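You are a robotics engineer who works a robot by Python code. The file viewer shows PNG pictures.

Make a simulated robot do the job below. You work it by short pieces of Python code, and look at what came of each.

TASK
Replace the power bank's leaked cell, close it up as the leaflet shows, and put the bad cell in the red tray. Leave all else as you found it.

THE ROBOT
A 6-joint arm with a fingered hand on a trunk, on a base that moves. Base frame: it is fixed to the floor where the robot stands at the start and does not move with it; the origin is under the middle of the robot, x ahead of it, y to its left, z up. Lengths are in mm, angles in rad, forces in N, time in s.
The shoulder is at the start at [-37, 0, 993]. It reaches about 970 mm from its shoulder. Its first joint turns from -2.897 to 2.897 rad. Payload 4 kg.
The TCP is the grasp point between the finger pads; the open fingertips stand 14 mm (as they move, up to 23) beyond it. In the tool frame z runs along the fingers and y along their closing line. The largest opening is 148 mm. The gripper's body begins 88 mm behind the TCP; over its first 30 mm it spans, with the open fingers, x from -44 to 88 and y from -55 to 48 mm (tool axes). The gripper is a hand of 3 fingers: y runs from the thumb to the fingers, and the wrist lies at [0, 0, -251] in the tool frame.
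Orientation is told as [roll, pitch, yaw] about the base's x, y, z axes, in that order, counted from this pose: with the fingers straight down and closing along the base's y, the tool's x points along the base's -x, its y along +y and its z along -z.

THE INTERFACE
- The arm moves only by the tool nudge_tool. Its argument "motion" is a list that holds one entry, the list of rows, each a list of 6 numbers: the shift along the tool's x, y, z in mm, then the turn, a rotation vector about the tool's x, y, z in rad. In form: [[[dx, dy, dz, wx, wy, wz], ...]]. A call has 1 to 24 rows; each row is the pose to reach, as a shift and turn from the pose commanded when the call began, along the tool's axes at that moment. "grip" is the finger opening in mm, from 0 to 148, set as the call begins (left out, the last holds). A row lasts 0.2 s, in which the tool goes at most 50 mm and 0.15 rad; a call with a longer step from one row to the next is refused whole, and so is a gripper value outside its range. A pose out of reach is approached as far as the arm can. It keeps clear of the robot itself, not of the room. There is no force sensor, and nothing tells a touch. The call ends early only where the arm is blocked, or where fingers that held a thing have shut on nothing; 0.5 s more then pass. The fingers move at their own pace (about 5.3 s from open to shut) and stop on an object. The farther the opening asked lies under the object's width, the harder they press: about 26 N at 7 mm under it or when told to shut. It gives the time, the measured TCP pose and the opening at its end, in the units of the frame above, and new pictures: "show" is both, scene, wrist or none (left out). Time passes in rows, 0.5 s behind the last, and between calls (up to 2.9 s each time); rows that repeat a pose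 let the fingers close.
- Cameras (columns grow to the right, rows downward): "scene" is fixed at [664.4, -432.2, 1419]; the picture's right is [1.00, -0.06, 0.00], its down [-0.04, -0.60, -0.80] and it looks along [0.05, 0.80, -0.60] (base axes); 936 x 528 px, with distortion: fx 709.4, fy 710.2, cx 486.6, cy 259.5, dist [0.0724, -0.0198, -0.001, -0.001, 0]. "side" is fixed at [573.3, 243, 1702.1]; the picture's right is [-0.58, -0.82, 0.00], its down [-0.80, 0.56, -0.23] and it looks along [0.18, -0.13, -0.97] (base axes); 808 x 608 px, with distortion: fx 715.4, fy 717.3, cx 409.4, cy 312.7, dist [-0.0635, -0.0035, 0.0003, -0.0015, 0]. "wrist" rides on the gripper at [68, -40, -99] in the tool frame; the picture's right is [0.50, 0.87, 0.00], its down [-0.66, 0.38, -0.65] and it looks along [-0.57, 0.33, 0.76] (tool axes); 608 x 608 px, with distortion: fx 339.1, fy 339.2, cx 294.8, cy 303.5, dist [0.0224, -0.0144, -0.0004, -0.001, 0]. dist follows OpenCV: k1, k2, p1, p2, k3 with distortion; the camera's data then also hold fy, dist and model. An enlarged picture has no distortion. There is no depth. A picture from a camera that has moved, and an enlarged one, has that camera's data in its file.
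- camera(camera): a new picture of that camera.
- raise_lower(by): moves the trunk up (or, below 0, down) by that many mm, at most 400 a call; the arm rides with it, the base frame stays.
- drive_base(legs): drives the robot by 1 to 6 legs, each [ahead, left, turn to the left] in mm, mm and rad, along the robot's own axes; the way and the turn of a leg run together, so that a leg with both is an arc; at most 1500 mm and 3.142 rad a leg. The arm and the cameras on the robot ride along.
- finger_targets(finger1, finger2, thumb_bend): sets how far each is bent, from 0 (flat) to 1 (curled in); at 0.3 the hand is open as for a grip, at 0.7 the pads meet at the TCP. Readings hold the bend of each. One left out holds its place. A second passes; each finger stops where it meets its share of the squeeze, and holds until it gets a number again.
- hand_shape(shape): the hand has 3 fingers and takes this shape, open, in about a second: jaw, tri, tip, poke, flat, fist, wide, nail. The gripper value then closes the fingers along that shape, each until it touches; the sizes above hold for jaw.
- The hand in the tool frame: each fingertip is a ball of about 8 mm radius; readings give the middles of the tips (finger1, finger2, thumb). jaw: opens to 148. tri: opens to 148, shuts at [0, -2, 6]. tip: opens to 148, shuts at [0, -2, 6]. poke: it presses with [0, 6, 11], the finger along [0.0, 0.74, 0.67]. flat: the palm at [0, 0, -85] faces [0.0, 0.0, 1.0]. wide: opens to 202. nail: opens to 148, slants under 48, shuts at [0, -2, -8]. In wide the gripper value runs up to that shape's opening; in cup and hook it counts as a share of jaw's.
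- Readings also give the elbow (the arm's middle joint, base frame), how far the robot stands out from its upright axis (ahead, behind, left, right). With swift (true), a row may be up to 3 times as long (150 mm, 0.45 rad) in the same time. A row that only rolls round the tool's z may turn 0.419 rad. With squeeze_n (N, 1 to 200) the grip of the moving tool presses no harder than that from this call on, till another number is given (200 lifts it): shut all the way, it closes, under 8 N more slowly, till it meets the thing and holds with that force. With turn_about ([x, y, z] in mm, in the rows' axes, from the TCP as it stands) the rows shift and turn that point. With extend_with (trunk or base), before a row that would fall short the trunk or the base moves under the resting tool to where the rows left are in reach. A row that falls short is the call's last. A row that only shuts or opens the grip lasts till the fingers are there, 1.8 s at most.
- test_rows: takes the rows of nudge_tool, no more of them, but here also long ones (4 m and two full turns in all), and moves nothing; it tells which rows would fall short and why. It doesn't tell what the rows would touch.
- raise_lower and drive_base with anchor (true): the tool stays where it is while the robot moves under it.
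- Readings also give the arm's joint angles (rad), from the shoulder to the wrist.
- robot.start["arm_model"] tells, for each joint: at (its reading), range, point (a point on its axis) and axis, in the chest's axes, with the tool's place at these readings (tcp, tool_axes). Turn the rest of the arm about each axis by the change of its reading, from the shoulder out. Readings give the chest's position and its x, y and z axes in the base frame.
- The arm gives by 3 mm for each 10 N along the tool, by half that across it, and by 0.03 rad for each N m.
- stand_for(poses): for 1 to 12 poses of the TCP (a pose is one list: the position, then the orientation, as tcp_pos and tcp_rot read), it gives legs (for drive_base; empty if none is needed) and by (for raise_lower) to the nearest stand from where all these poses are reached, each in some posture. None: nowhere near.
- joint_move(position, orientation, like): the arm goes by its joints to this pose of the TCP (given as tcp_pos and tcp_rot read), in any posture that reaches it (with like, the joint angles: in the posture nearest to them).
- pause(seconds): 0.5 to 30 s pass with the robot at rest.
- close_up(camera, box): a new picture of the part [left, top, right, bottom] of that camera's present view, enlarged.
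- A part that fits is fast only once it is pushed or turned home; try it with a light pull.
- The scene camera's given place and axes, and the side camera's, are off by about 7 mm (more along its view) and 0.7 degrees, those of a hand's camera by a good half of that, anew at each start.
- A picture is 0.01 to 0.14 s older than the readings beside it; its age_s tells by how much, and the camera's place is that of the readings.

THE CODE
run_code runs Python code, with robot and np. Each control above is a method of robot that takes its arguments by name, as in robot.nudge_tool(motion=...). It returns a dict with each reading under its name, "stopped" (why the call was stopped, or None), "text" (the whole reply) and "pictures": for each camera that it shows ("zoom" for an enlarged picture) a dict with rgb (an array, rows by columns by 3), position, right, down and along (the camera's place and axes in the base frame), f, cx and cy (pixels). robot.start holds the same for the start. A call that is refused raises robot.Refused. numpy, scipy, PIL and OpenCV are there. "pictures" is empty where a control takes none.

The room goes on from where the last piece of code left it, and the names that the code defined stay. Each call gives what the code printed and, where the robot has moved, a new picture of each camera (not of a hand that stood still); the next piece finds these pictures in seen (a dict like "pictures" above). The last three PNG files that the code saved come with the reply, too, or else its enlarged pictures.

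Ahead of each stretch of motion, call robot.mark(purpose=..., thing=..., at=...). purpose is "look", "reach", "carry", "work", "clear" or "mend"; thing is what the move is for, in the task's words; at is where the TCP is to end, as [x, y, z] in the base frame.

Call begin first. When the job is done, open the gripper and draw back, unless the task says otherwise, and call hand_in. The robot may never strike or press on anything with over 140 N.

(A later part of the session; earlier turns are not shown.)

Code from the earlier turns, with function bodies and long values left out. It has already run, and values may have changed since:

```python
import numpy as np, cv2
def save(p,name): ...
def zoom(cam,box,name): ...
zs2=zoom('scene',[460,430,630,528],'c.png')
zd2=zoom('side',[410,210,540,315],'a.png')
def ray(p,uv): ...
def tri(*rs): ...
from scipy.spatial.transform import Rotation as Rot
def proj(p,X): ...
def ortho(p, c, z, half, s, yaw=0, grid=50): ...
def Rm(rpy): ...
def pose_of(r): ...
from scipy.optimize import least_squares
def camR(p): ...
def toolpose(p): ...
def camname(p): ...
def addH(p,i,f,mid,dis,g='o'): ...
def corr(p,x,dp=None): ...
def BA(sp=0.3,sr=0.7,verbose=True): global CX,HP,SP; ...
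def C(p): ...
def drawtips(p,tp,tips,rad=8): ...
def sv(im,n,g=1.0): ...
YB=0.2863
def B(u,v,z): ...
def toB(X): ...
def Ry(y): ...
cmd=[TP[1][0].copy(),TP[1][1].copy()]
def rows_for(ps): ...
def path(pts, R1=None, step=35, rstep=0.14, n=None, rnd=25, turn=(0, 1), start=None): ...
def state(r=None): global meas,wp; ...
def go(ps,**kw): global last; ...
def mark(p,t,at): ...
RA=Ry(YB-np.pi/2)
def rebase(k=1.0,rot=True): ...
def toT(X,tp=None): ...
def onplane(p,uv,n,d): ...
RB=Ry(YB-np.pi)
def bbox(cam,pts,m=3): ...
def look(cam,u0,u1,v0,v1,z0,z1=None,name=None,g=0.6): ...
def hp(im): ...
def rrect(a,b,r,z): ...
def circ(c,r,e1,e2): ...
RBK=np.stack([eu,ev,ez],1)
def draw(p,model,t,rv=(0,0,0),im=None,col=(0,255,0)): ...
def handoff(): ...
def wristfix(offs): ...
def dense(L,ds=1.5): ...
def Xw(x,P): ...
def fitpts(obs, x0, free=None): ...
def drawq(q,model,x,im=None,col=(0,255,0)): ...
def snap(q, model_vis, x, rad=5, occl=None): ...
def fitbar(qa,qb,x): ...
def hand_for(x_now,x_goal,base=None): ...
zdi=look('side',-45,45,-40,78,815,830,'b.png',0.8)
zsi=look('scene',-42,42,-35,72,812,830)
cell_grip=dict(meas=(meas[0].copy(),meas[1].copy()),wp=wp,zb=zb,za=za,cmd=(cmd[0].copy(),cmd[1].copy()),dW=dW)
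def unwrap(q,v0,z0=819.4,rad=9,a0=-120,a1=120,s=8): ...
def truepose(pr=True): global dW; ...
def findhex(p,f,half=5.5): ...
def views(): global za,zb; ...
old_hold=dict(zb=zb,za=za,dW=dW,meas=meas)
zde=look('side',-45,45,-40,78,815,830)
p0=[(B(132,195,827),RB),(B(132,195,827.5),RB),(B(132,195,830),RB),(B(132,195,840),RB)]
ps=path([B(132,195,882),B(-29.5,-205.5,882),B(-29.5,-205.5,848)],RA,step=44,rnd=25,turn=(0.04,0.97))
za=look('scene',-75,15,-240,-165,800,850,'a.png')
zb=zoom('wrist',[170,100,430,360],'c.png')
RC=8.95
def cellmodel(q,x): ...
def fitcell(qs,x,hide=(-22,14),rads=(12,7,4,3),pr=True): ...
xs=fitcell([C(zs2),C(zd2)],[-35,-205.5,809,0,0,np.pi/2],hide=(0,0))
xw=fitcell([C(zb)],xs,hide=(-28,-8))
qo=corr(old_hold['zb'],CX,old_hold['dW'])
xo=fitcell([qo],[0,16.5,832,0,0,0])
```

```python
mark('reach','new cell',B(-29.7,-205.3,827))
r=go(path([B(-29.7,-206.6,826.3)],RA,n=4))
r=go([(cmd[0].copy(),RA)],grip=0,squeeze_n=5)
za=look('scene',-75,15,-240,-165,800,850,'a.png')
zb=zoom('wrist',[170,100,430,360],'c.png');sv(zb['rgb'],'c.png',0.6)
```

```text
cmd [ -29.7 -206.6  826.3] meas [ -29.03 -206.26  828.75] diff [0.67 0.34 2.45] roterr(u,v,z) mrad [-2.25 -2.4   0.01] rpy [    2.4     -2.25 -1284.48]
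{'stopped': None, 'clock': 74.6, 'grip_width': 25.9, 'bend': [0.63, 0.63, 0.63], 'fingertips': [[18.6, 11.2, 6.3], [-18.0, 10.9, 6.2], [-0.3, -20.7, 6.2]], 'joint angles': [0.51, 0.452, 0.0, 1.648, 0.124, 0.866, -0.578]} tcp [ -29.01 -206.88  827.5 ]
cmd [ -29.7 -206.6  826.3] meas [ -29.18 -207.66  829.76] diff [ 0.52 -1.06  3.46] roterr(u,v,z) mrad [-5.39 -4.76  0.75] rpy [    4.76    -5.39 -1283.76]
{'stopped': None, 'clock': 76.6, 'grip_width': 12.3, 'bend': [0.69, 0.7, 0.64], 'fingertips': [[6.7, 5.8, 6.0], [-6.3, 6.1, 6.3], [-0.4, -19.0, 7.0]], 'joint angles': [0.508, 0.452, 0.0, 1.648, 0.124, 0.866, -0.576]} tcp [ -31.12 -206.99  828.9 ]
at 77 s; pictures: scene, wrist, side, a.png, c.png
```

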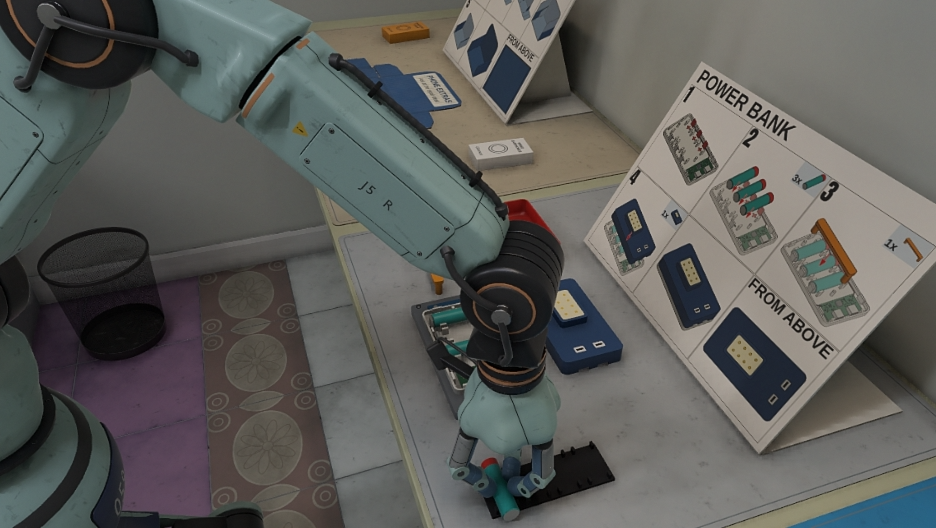

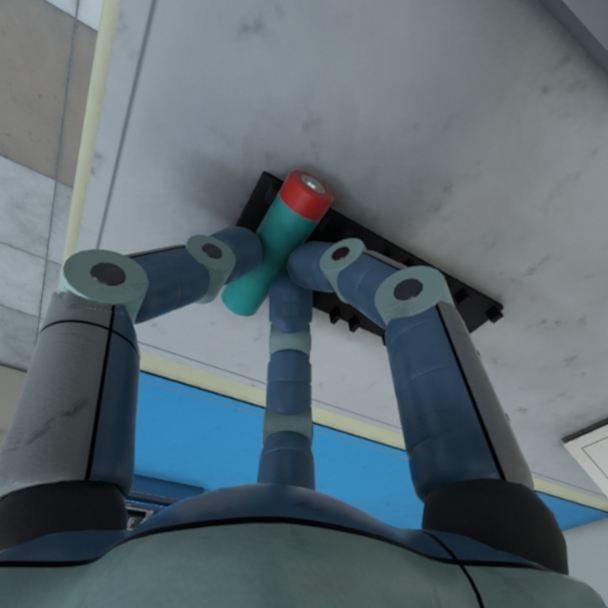

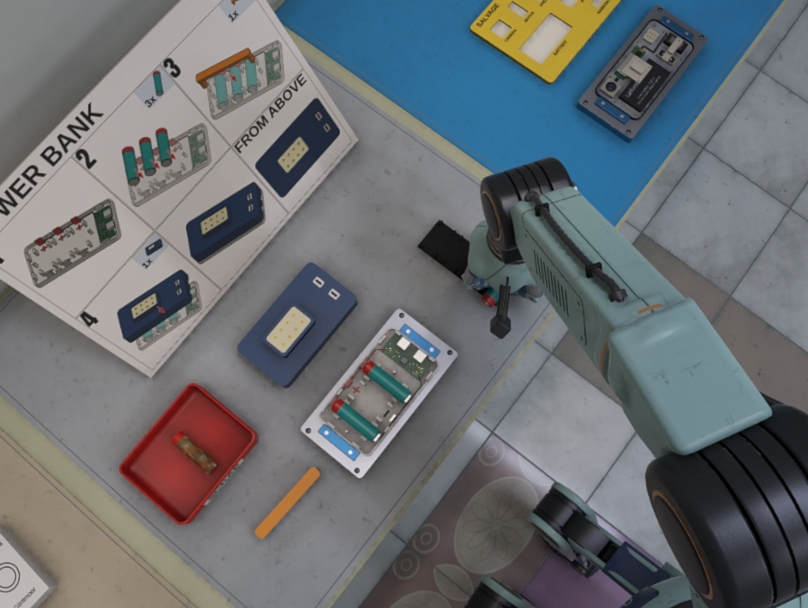

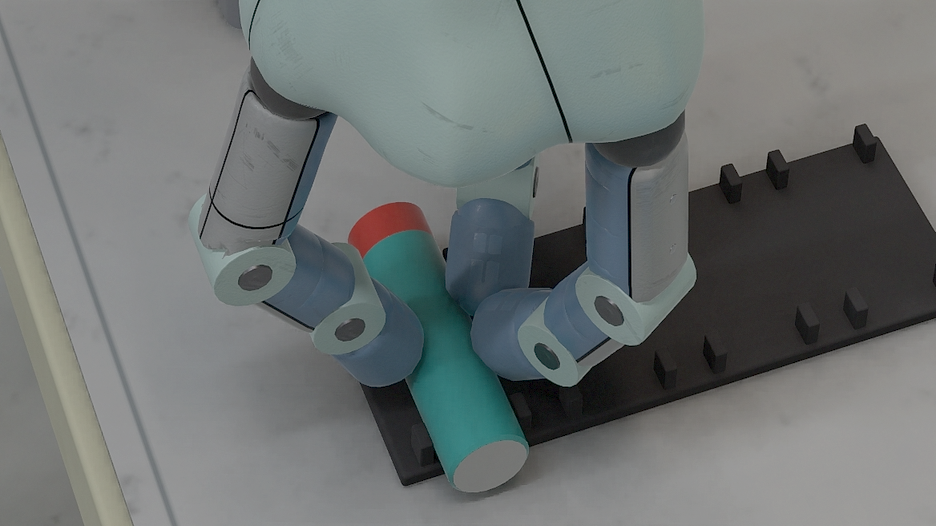

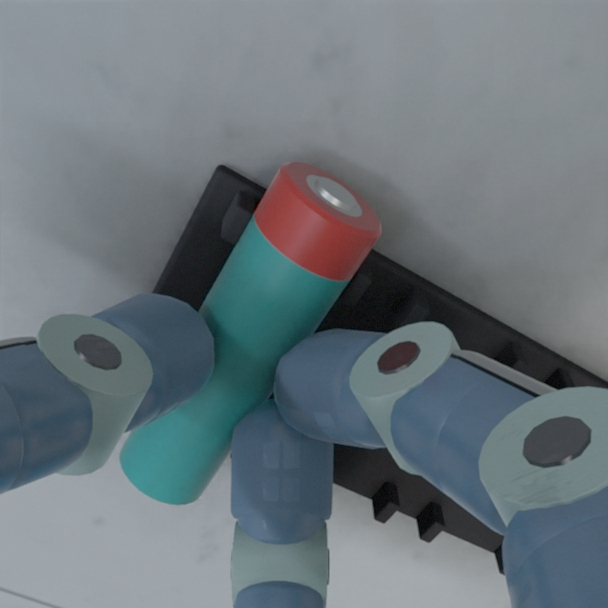

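```python
RC=9.15
def intool(x,tp): 
    ax=RBK@Rot.from_rotvec(x[3:6]).apply([1,0,0]);return toT(B(*x[:3]),tp),tp[1].T@ax*1000
xw=fitcell([C(zb)],[-35.8,-207,809,0,0,np.pi/2],hide=(-24,8));print('now',intool(xw,meas))
for nm,d,z0 in(('held',old_hold,831),('failed',cell_grip,819.4)):
    x=fitcell([C(d['zb'])],[-1,16,z0,0,0,0],hide=(-24,10));print(nm,intool(x,d['meas']))
sv(drawq(C(zb),cellmodel(C(zb),xw),xw),'a.png')
for n,a,b in [('th',(380,344),(166,350)),('f1',(490,275),(326,388)),('f2',(514,333),(282,448))]:
    X,e=tri(ray(C(za),a),ray(C(zb),b));print(n,toT(X),toB(X),e[0])
```

```text
cell [ -36.61 -206.42  808.5 ] axis [ -4.73 999.9   13.58] med 0.03 69
now (array([ 1.35, -7.53, 21.22]), array([999.81,  -3.9 , -18.99]))
cell [ -2.8   14.54 828.69] axis [999.64  -2.41 -26.75] med 0.041 63
held (array([-2.34, -4.68, 21.78]), array([999.68,   1.66,  25.21]))
cell [ -2.52  16.11 817.24] axis [999.86  -5.2  -16.11] med 0.09 67
failed (array([-1.63, -6.55, 21.88]), array([999.89,   4.6 ,  14.05]))
th [  0.53 -20.35  13.23] [ -49.47 -207.21  816.43] 0.798896768006257
f1 [ 7.85  6.66 11.78] [ -22.47 -199.86  817.96] 0.25602697965366716
f2 [-7.28  6.52 12.23] [ -22.6 -215.   817.6] 0.07927372830610606
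at 77 s; pictures: a.png
```

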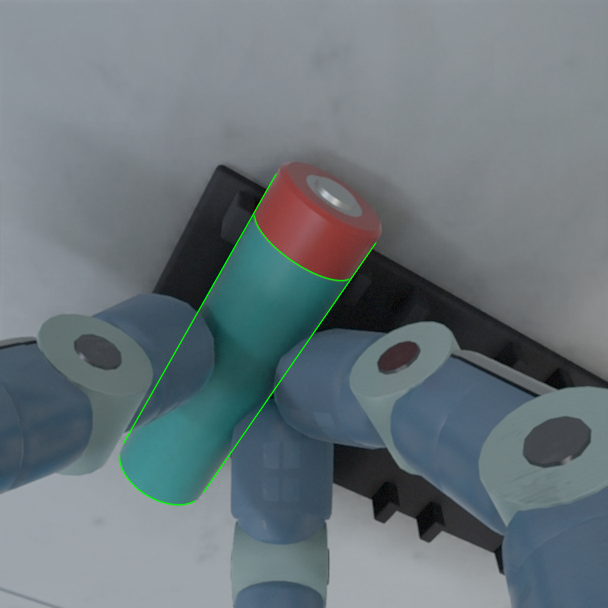

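```python
mark('mend','new cell',B(-31.2,-206,825))
r=go([(B(-30.3,-206.4,826.3),RA),(B(-31.2,-206.2,825.8),RA),(B(-31.7,-206,824.3),RA),(B(-31.7,-206,822.8),RA)],grip=26)
za=look('scene',-75,15,-240,-165,800,850,'b.png')
r=go([(cmd[0].copy(),RA)],grip=0,squeeze_n=6)
za=look('scene',-75,15,-240,-165,800,850,'a.png')
zb=zoom('wrist',[170,100,430,360],'c.png')
xw=fitcell([C(zb)],[-36.3,-206.4,809,0,0,np.pi/2],hide=(-24,10));print('now',intool(xw,meas));sv(drawq(C(zb),cellmodel(C(zb),xw),xw),'c.png')
```

```text
cmd [ -31.7 -206.   822.8] meas [ -31.55 -206.52  828.11] diff [ 0.15 -0.52  5.31] roterr(u,v,z) mrad [-7.78 -4.48 -1.72] rpy [    4.49    -7.78 -1286.23]
{'stopped': None, 'clock': 78.3, 'grip_width': 26.9, 'bend': [0.64, 0.63, 0.63], 'fingertips': [[17.1, 10.4, 5.1], [-18.5, 11.6, 4.9], [0.2, -20.9, 6.6]], 'joint angles': [0.51, 0.447, 0.0, 1.66, 0.124, 0.855, -0.578]} tcp [ -31.77 -206.69  827.3 ]
cmd [ -31.7 -206.   822.8] meas [ -30.86 -205.56  827.14] diff [0.84 0.44 4.34] roterr(u,v,z) mrad [-7.9  -2.48 -0.34] rpy [    2.48    -7.89 -1284.85]
{'stopped': None, 'clock': 80.5, 'grip_width': 13.3, 'bend': [0.7, 0.68, 0.64], 'fingertips': [[3.5, 6.7, 5.9], [-8.5, 7.2, 4.9], [-0.2, -19.4, 6.0]], 'joint angles': [0.508, 0.449, 0.0, 1.656, 0.124, 0.857, -0.578]} tcp [ -30.54 -205.7   825.6 ]
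cell [ -36.64 -205.7   808.34] axis [ -3.92 999.94   9.9 ] med 0.011 67
now (array([ 0.  , -5.83, 18.78]), array([999.83,  -4.23, -17.8 ]))
at 81 s; pictures: scene, wrist, side, b.png, a.png, c.png
```

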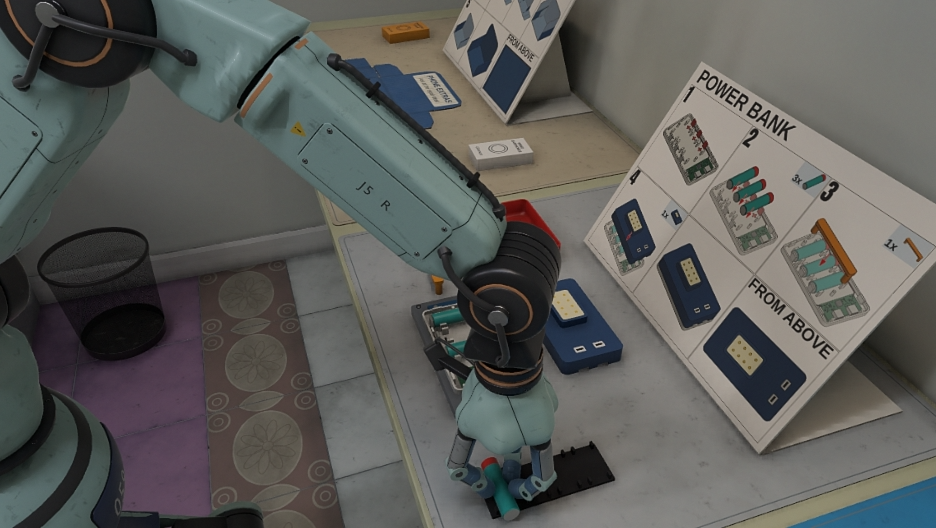

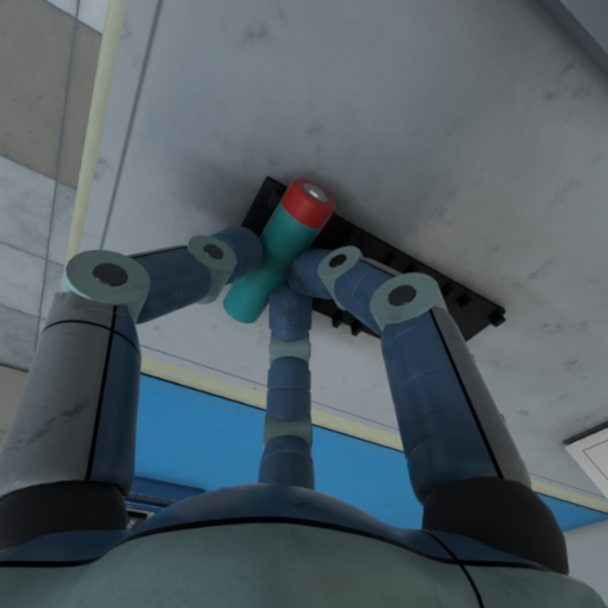

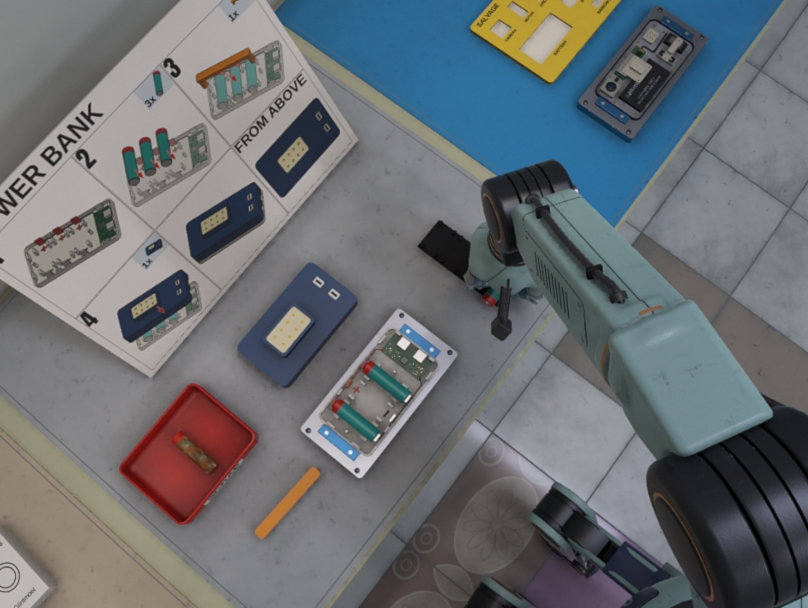

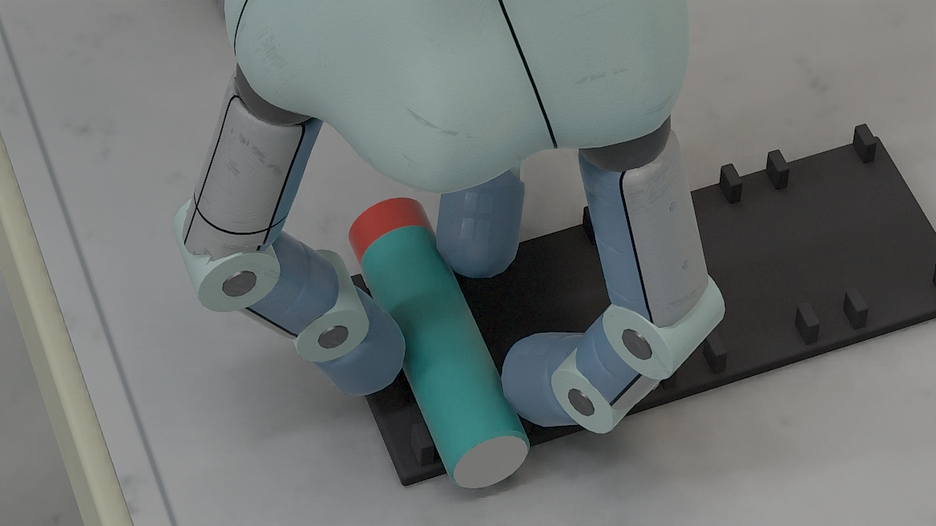

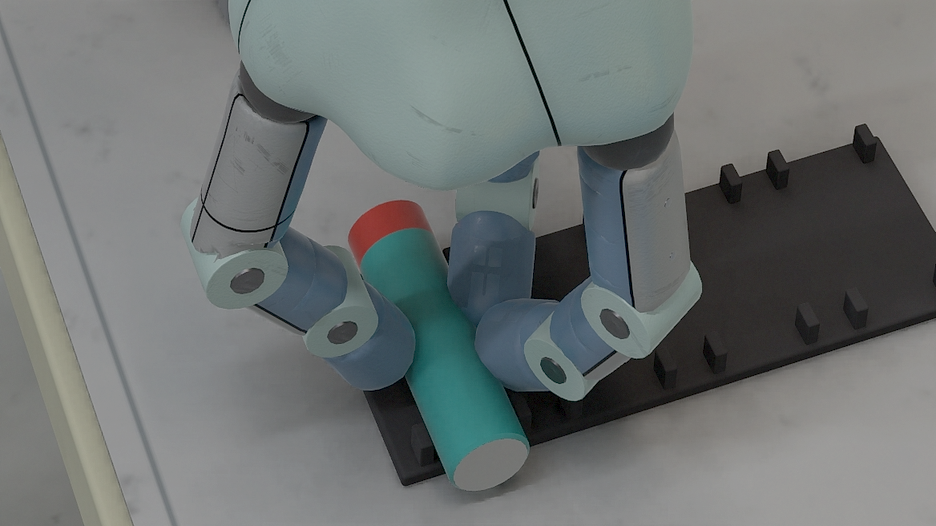

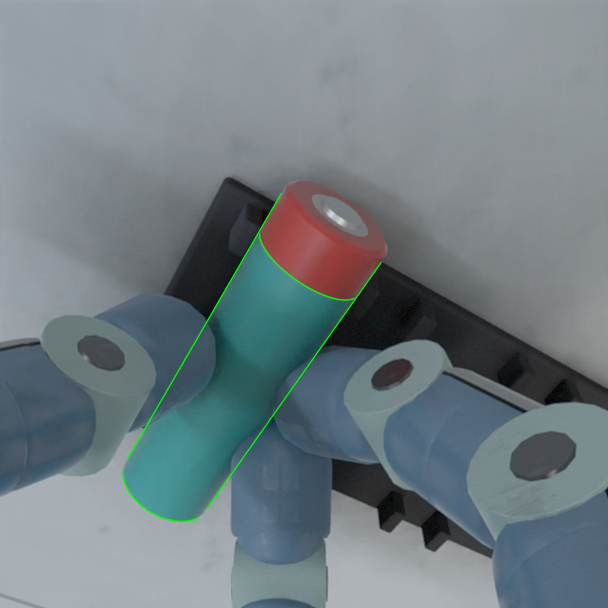

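```python
mark('carry','new cell',B(-31,-206,833))
r=go([(B(-31.2,-206,824.8),RA),(B(-30.8,-206,826.5),RA),(B(-30.6,-206,828),RA),(B(-30.6,-206,830),RA),(B(-30.6,-206,832.5),RA)])
za=look('scene',-75,15,-240,-165,800,850,'a.png')
zb=zoom('wrist',[170,100,430,360],'c.png')
def guess(xt,tp):
    ax=tp[1]@xt[1]/1000;axb=RBK.T@ax;yaw=np.arctan2(axb[1],axb[0]);pit=-np.arcsin(axb[2])
    return np.r_[toB(tp[0]+tp[1]@xt[0]),Rot.from_euler('yz',[pit,yaw]).as_rotvec()]
xt=(np.array([0,-5.8,18.8]),np.array([1000,-4,-18.]))
xw=fitcell([C(zb)],guess(xt,meas),hide=(-24,10));xt=intool(xw,meas);print('now',xt);sv(drawq(C(zb),cellmodel(C(zb),xw),xw),'c.png')
```

```text
cmd [ -30.6 -206.   832.5] meas [ -28.7  -205.7   833.09] diff [1.9  0.3  0.59] roterr(u,v,z) mrad [-5.84 -2.24 -0.4 ] rpy [    2.24    -5.84 -1284.91]
{'stopped': None, 'clock': 81.9, 'grip_width': 12.8, 'bend': [0.71, 0.69, 0.64], 'fingertips': [[3.1, 6.0, 6.5], [-9.1, 6.3, 4.7], [0.0, -16.5, 5.4]], 'joint angles': [0.51, 0.442, 0.0, 1.648, 0.122, 0.874, -0.576]} tcp [ -30.9  -206.95  833.1 ]
cell [ -37.43 -197.49  822.97] axis [-73.96 989.09 127.43] med 0.173 41
now (array([ 8.26, -8.76, 10.05]), array([ 988.3 ,  -74.07, -133.36]))
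at 82 s; pictures: scene, wrist, side, a.png, c.png
```

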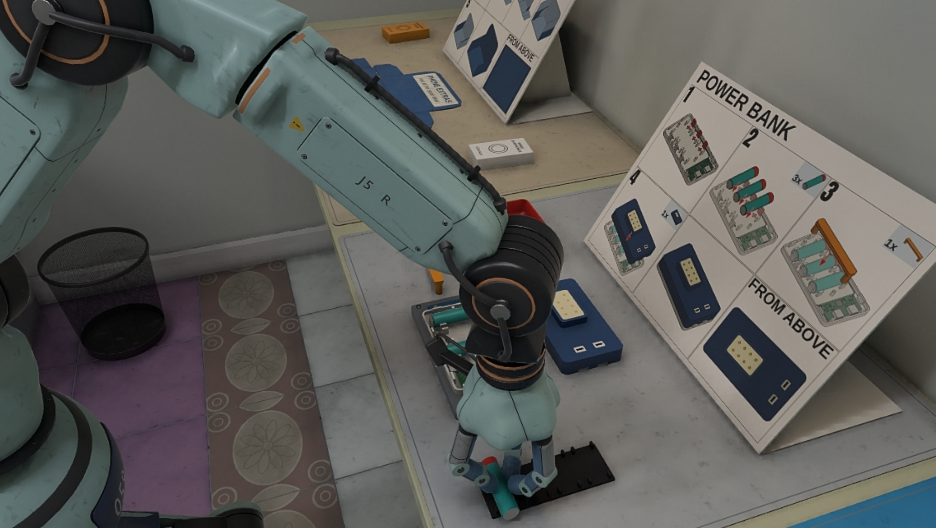

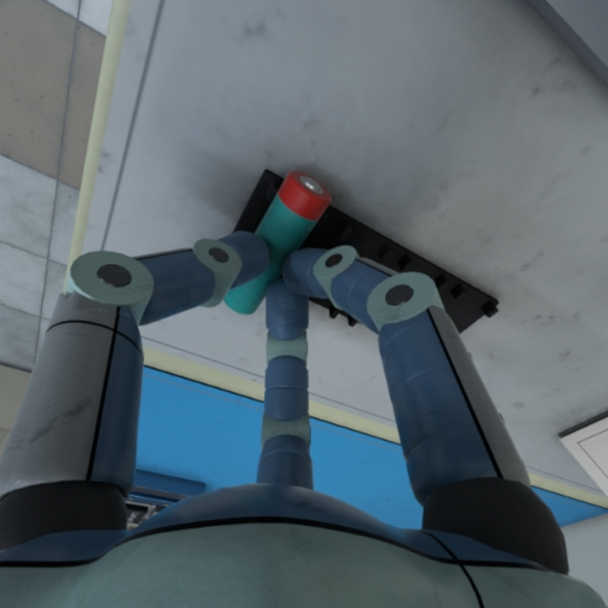

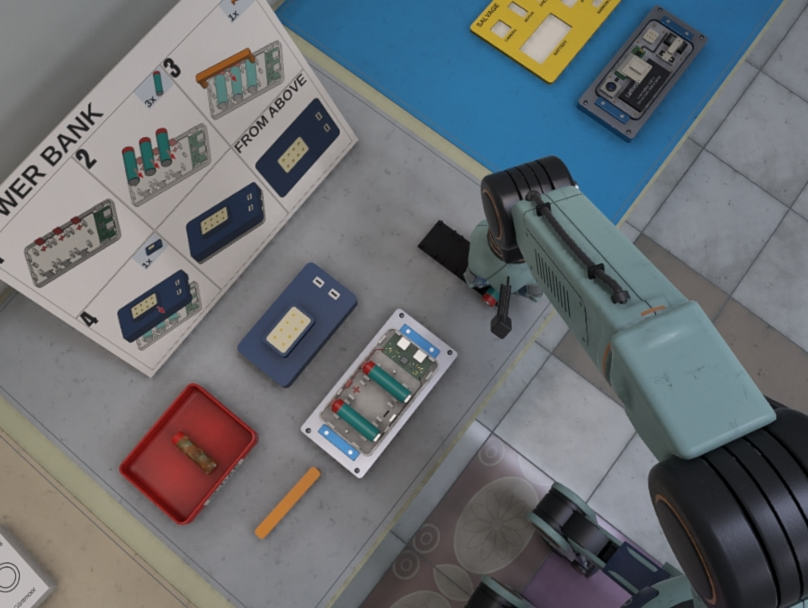

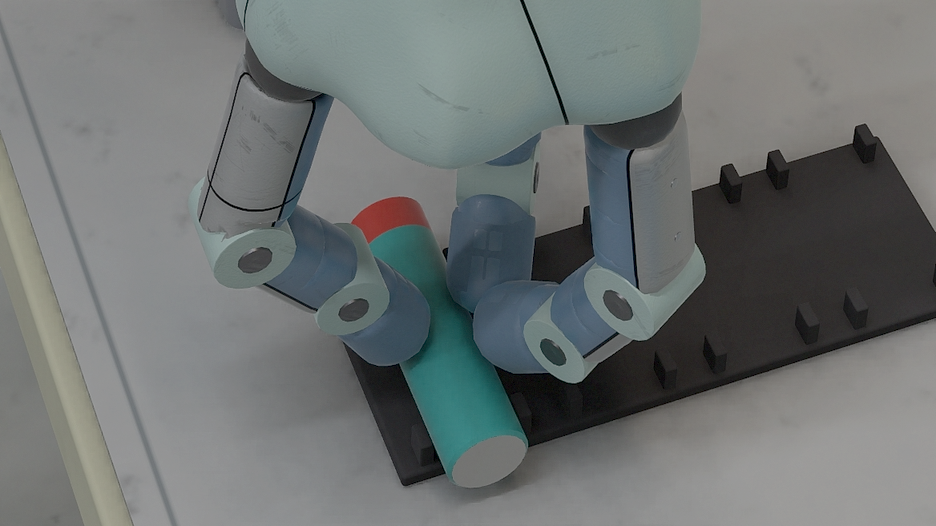

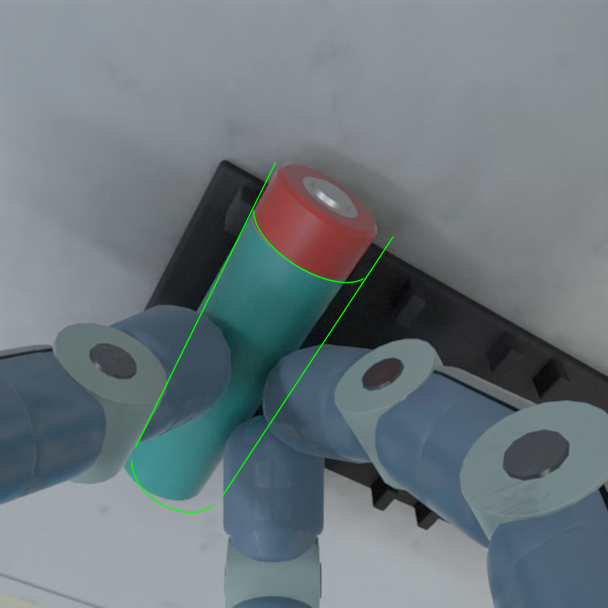

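```python
mark('mend','new cell',B(-28.5,-206,826))
r=go([(B(-30.2,-206,830.5),RA)])
r=robot.finger_targets(finger1=0.665,finger2=0.665,thumb_bend=0.60);state(r)
za=look('scene',-75,15,-240,-165,800,850,'a.png')
zb=zoom('wrist',[170,100,430,360],'c.png')
xw=fitcell([C(zb)],[-36.3,-206,808.6,0,0,np.pi/2],hide=(-24,10),rads=(16,10,6,4,3));xt=intool(xw,meas);print('now',xt);sv(drawq(C(zb),cellmodel(C(zb),xw),xw),'c.png')
```

```text
cmd [ -30.2 -206.   830.5] meas [ -28.41 -205.5   832.97] diff [1.79 0.5  2.47] roterr(u,v,z) mrad [-6.45 -3.24 -0.37] rpy [    3.25    -6.45 -1284.87]
{'stopped': None, 'clock': 82.5, 'grip_width': 11.0, 'bend': [0.71, 0.69, 0.65], 'fingertips': [[3.1, 6.0, 6.5], [-9.1, 6.3, 4.7], [-0.2, -13.7, 3.8]], 'joint angles': [0.508, 0.443, 0.0, 1.648, 0.122, 0.874, -0.574]} tcp [ -30.63 -206.72  833.  ]
cmd [ -30.2 -206.   830.5] meas [ -30.47 -205.63  832.53] diff [-0.27  0.37  2.03] roterr(u,v,z) mrad [-4.15 -1.15  0.15] rpy [    1.15    -4.15 -1284.35]
{'stopped': None, 'clock': 83.7, 'grip_width': 18.1, 'bend': [0.68, 0.65, 0.6], 'fingertips': [[9.5, 8.9, 6.1], [-13.9, 8.0, 6.5], [0.1, -21.8, 3.5]], 'joint angles': [0.508, 0.445, 0.0, 1.651, 0.122, 0.871, -0.574]} tcp [ -32.28 -206.33  830.6 ]
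cell [ -36.18 -206.05  809.84] axis [ -5.59 999.91  12.41] med 0.022 66
now (array([-0.33, -5.74, 22.69]), array([999.85,  -5.43, -16.57]))
at 84 s; pictures: scene, wrist, side, a.png, c.png
```

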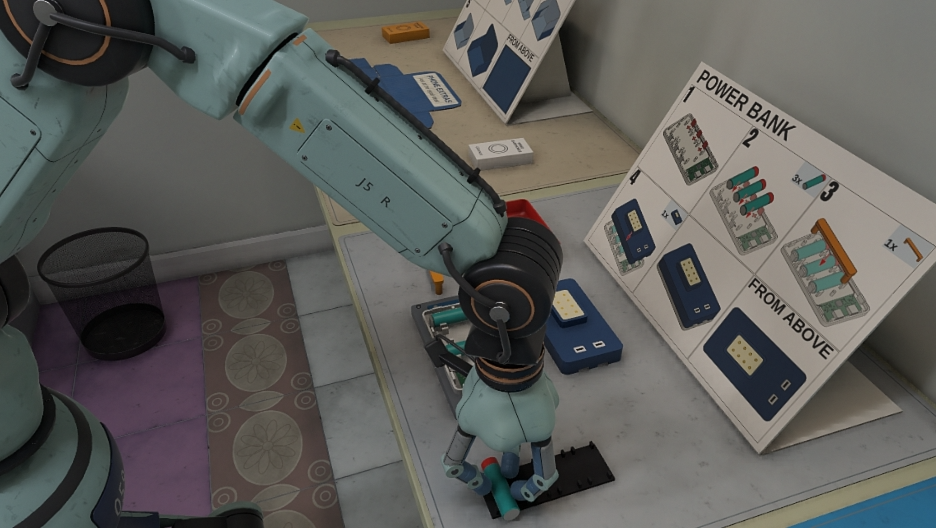

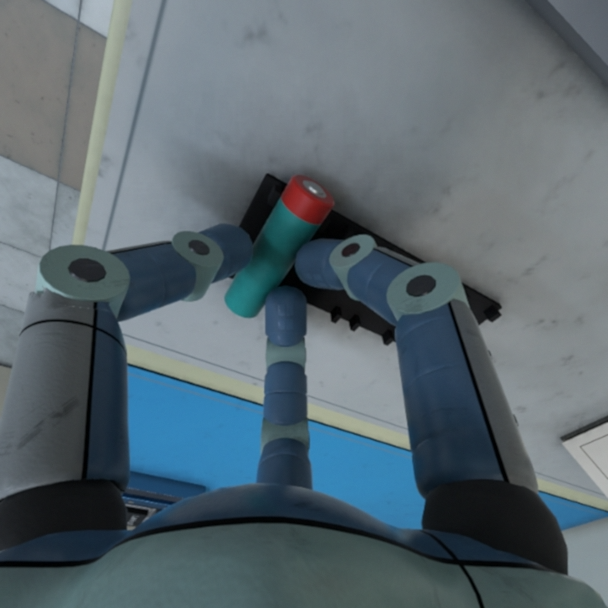

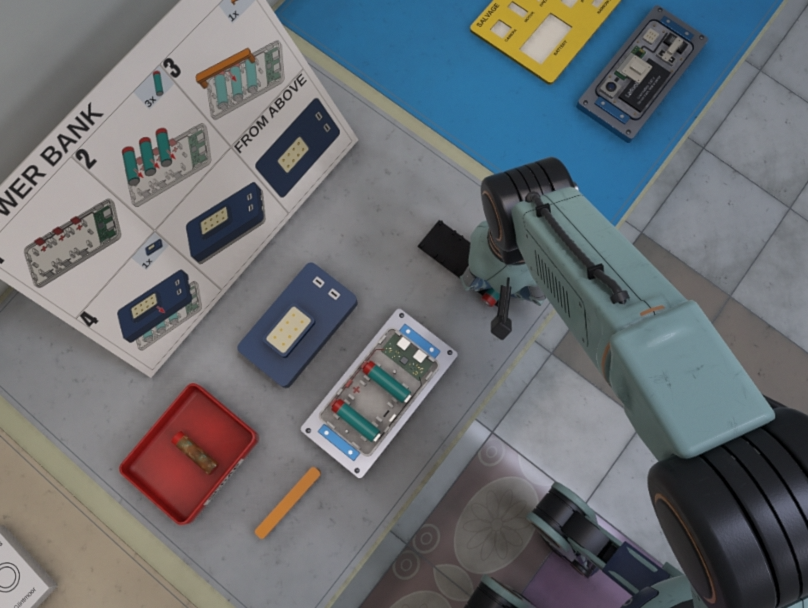

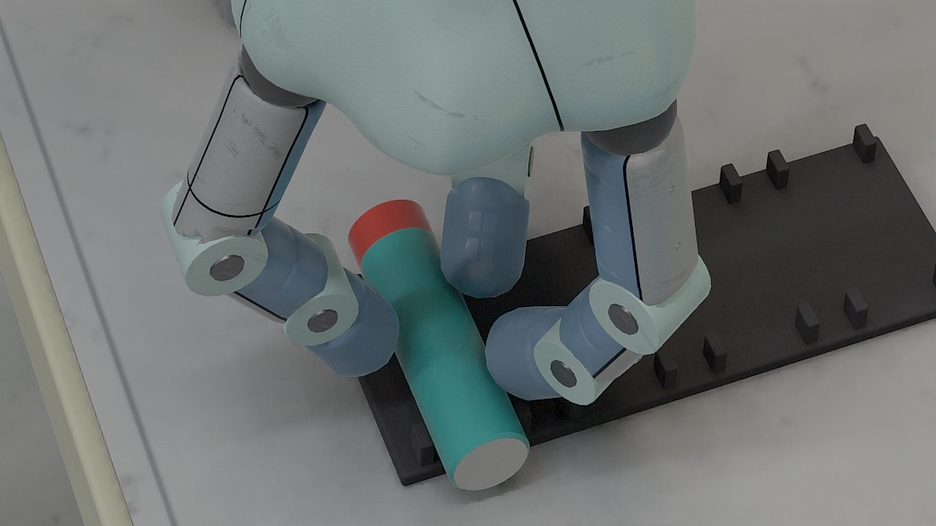

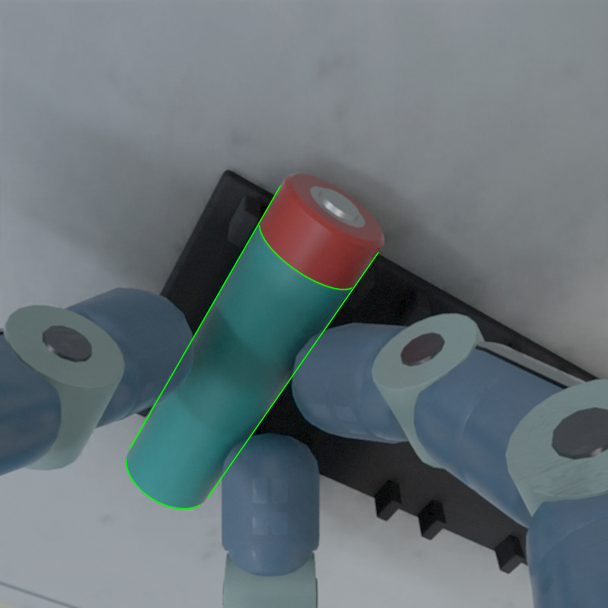

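```python
r=go([(B(-28.3,-206,830),RA),(B(-27.7,-206,827.5),RA),(B(-27.7,-206,825),RA)],squeeze_n=8)
zb=zoom('wrist',[170,100,430,360],'c.png')
xw=fitcell([C(zb)],xw,hide=(-24,10),rads=(16,10,6,4,3));xt=intool(xw,meas);print('now',xt);sv(drawq(C(zb),cellmodel(C(zb),xw),xw),'c.png')
za=look('scene',-75,15,-240,-165,800,850,'a.png')
```

```text
cmd [ -27.7 -206.   825. ] meas [ -27.25 -205.92  826.77] diff [0.45 0.08 1.77] roterr(u,v,z) mrad [-5.48 -2.36  0.5 ] rpy [    2.36    -5.48 -1284.01]
{'stopped': None, 'clock': 84.8, 'grip_width': 21.8, 'bend': [0.66, 0.67, 0.6], 'fingertips': [[13.6, 8.1, 5.9], [-11.9, 8.2, 5.9], [0.1, -27.8, 6.7]], 'joint angles': [0.506, 0.459, 0.0, 1.642, 0.122, 0.866, -0.574]} tcp [ -28.07 -206.53  826.4 ]
cell [ -35.92 -205.27  808.84] axis [ -5.43 999.91  11.98] med 0.04 67
now (array([ 0.76, -8.72, 17.9 ]), array([999.84,  -4.9 , -17.47]))
at 85 s; pictures: scene, wrist, side, c.png, a.png
```

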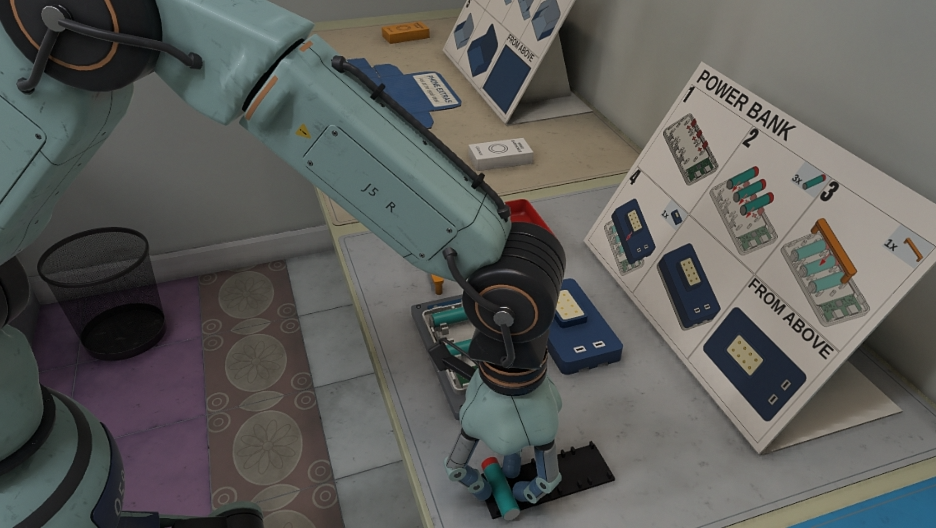

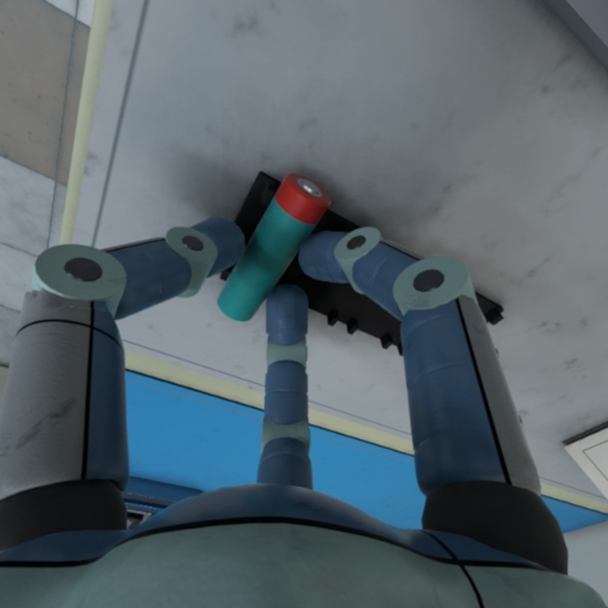

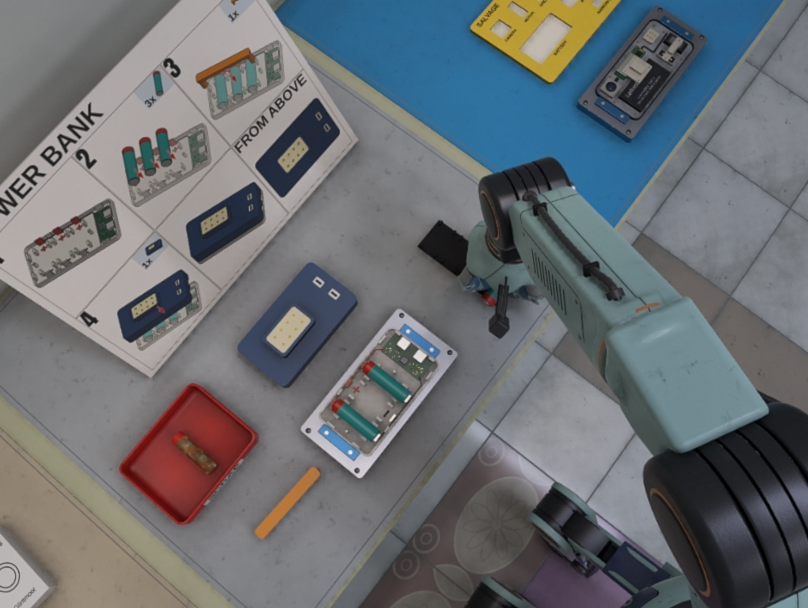

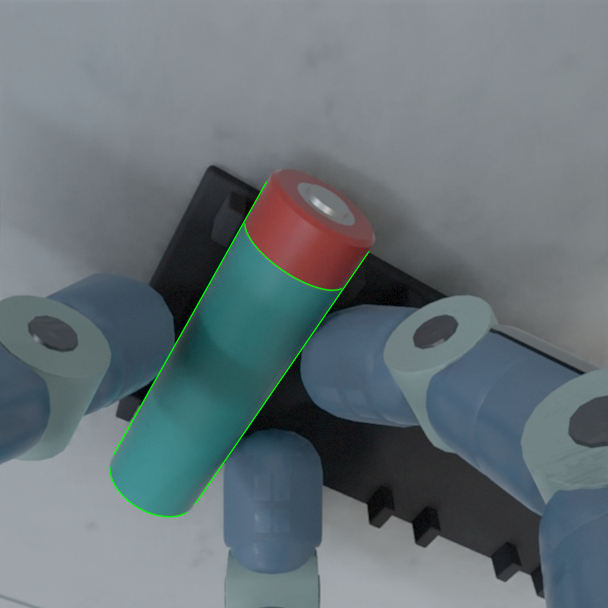

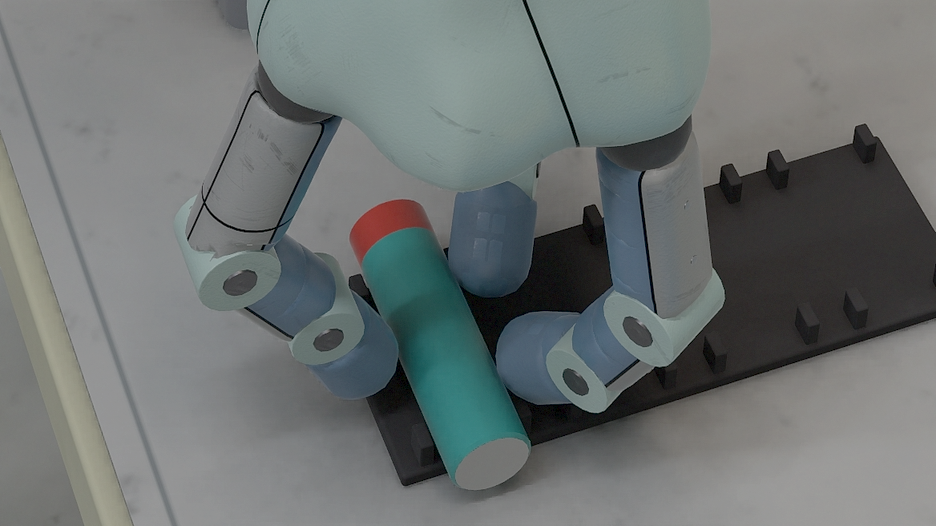

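```python
r=go([(B(-30,-205.6,824),RA)])
r=robot.finger_targets(thumb_bend=0.68);state(r)
def cellview(cam=True,box=(-75,15,-240,-165,800,850),rads=(20,14,10,6,4,3)):
    global zb,za,xw,xt
    zb=zoom('wrist',[170,100,430,360],'c.png')
    xw=fitcell([C(zb)],guess(xt,meas),hide=(-24,10),rads=rads);xt=intool(xw,meas);print('now',xt);sv(drawq(C(zb),cellmodel(C(zb),xw),xw),'c.png')
    za=look('scene',*box,'a.png')
xt=(np.array([0.3,-5.5,17]),xt[1]);cellview()
```

```text
cmd [ -30.  -205.6  824. ] meas [ -29.79 -206.41  825.83] diff [ 0.21 -0.81  1.83] roterr(u,v,z) mrad [-7.21 -3.47 -0.46] rpy [    3.47    -7.21 -1284.96]
{'stopped': None, 'clock': 85.5, 'grip_width': 22.3, 'bend': [0.66, 0.67, 0.6], 'fingertips': [[12.8, 9.0, 6.1], [-11.8, 7.8, 5.0], [0.1, -27.8, 6.7]], 'joint angles': [0.508, 0.456, 0.0, 1.651, 0.124, 0.857, -0.578]} tcp [ -30.04 -205.43  825.5 ]
cmd [ -30.  -205.6  824. ] meas [ -29.84 -206.74  826.31] diff [ 0.16 -1.14  2.31] roterr(u,v,z) mrad [-6.69 -3.86 -1.92] rpy [    3.87    -6.69 -1286.43]
{'stopped': None, 'clock': 86.4, 'grip_width': 18.6, 'bend': [0.66, 0.67, 0.65], 'fingertips': [[13.4, 7.9, 6.2], [-11.3, 7.0, 4.7], [0.4, -22.3, 8.9]], 'joint angles': [0.508, 0.456, 0.0, 1.651, 0.124, 0.859, -0.576]} tcp [ -30.03 -205.75  826.  ]
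cell [ -36.97 -206.53  809.09] axis [ -0.69 999.95  10.43] med 0.039 67
now (array([ 0.3 , -7.19, 17.2 ]), array([999.85,  -2.56, -17.13]))
at 86 s; pictures: scene, wrist, side, c.png, a.png
```

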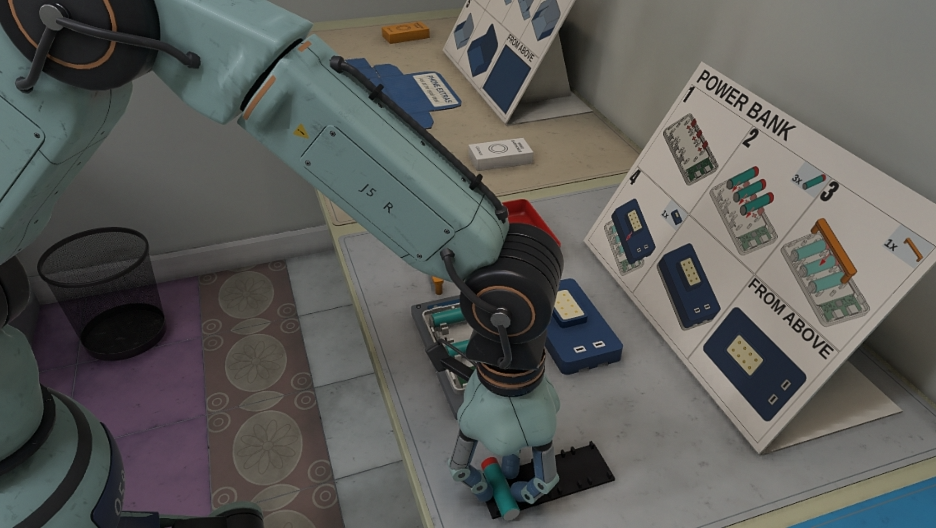

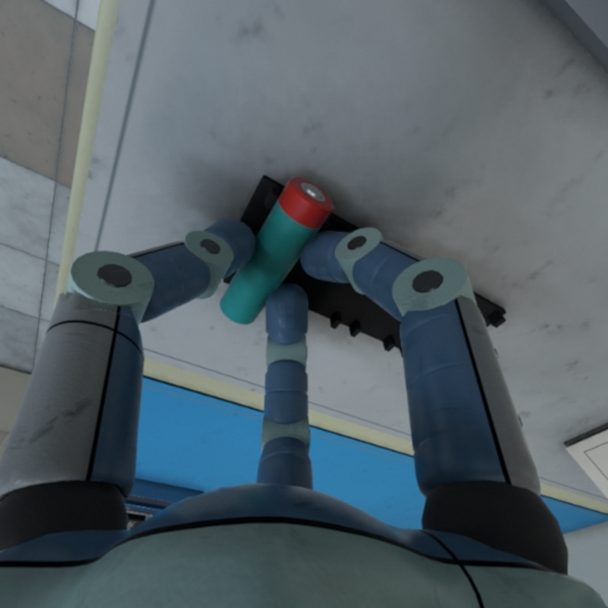

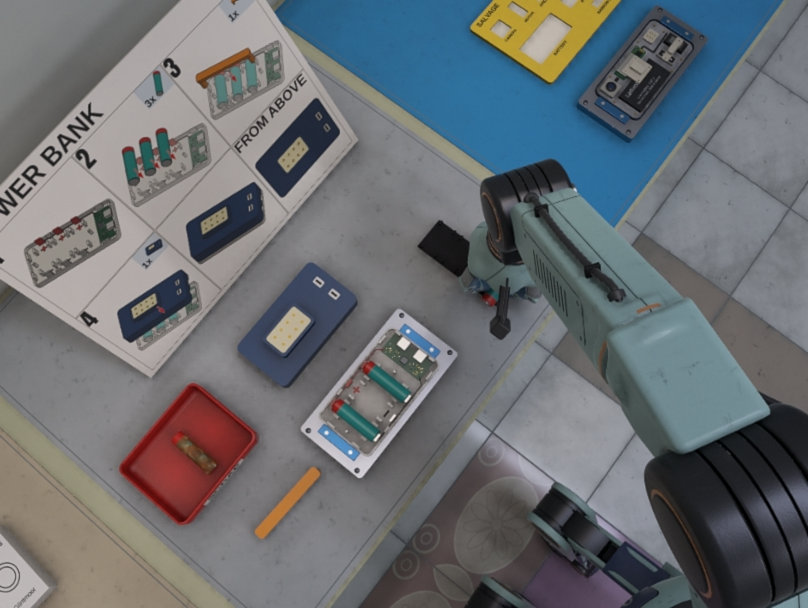

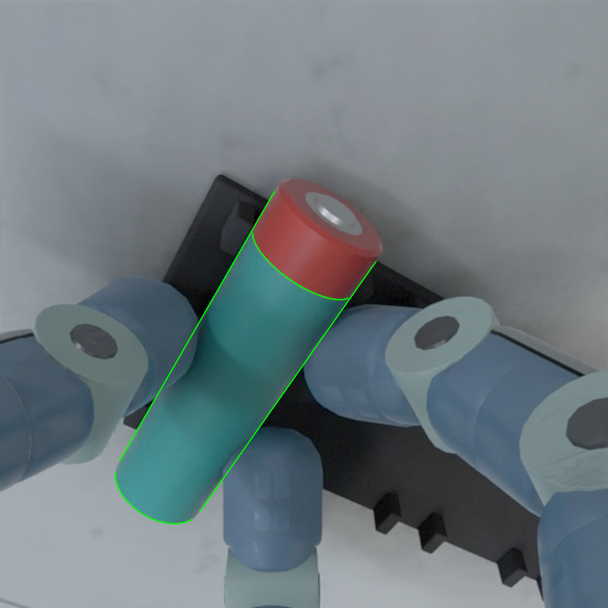

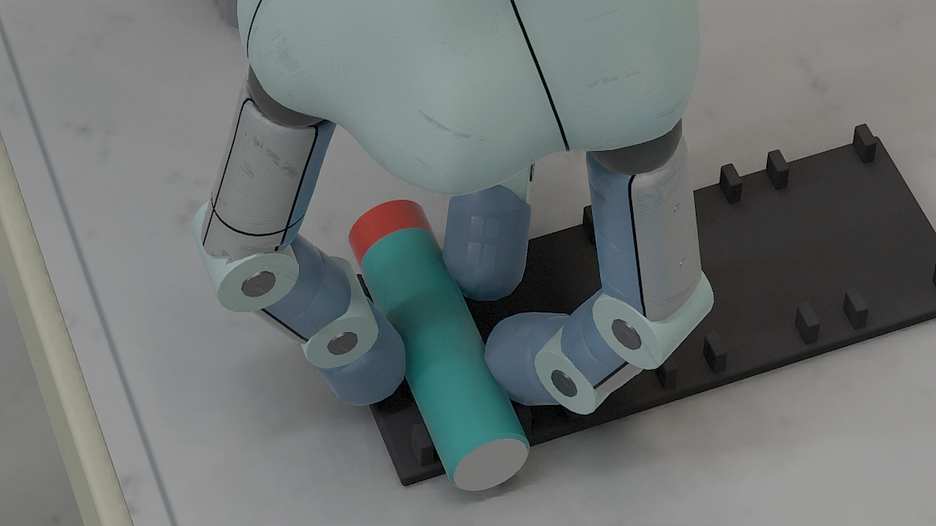

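```python
mark('carry','new cell',B(-30,-205.6,834))
r=go([(B(-30,-205.6,824+d),RA) for d in(2,4.5,7.5,10.5)])
cellview()
```

```text
cmd [ -30.  -205.6  834.5] meas [ -30.98 -204.74  834.8 ] diff [-0.98  0.86  0.3 ] roterr(u,v,z) mrad [-3.64 -1.19 -2.17] rpy [    1.2     -3.64 -1286.67]
{'stopped': None, 'clock': 87.7, 'grip_width': 8.8, 'bend': [0.65, 0.67, 0.68], 'fingertips': [[14.8, 8.0, 6.5], [-11.9, 7.9, 5.5], [0.0, -10.0, 5.0]], 'joint angles': [0.508, 0.438, 0.0, 1.649, 0.12, 0.881, -0.572]} tcp [ -31.17 -204.68  836.  ]
cell [ -36.15 -206.18  814.54] axis [ -30.23  982.7  -182.71] med 0.172 42
now (array([-1.38, -5.2 , 20.26]), array([983.29, -32.58, 179.09]))
at 88 s; pictures: scene, wrist, side, c.png, a.png
```

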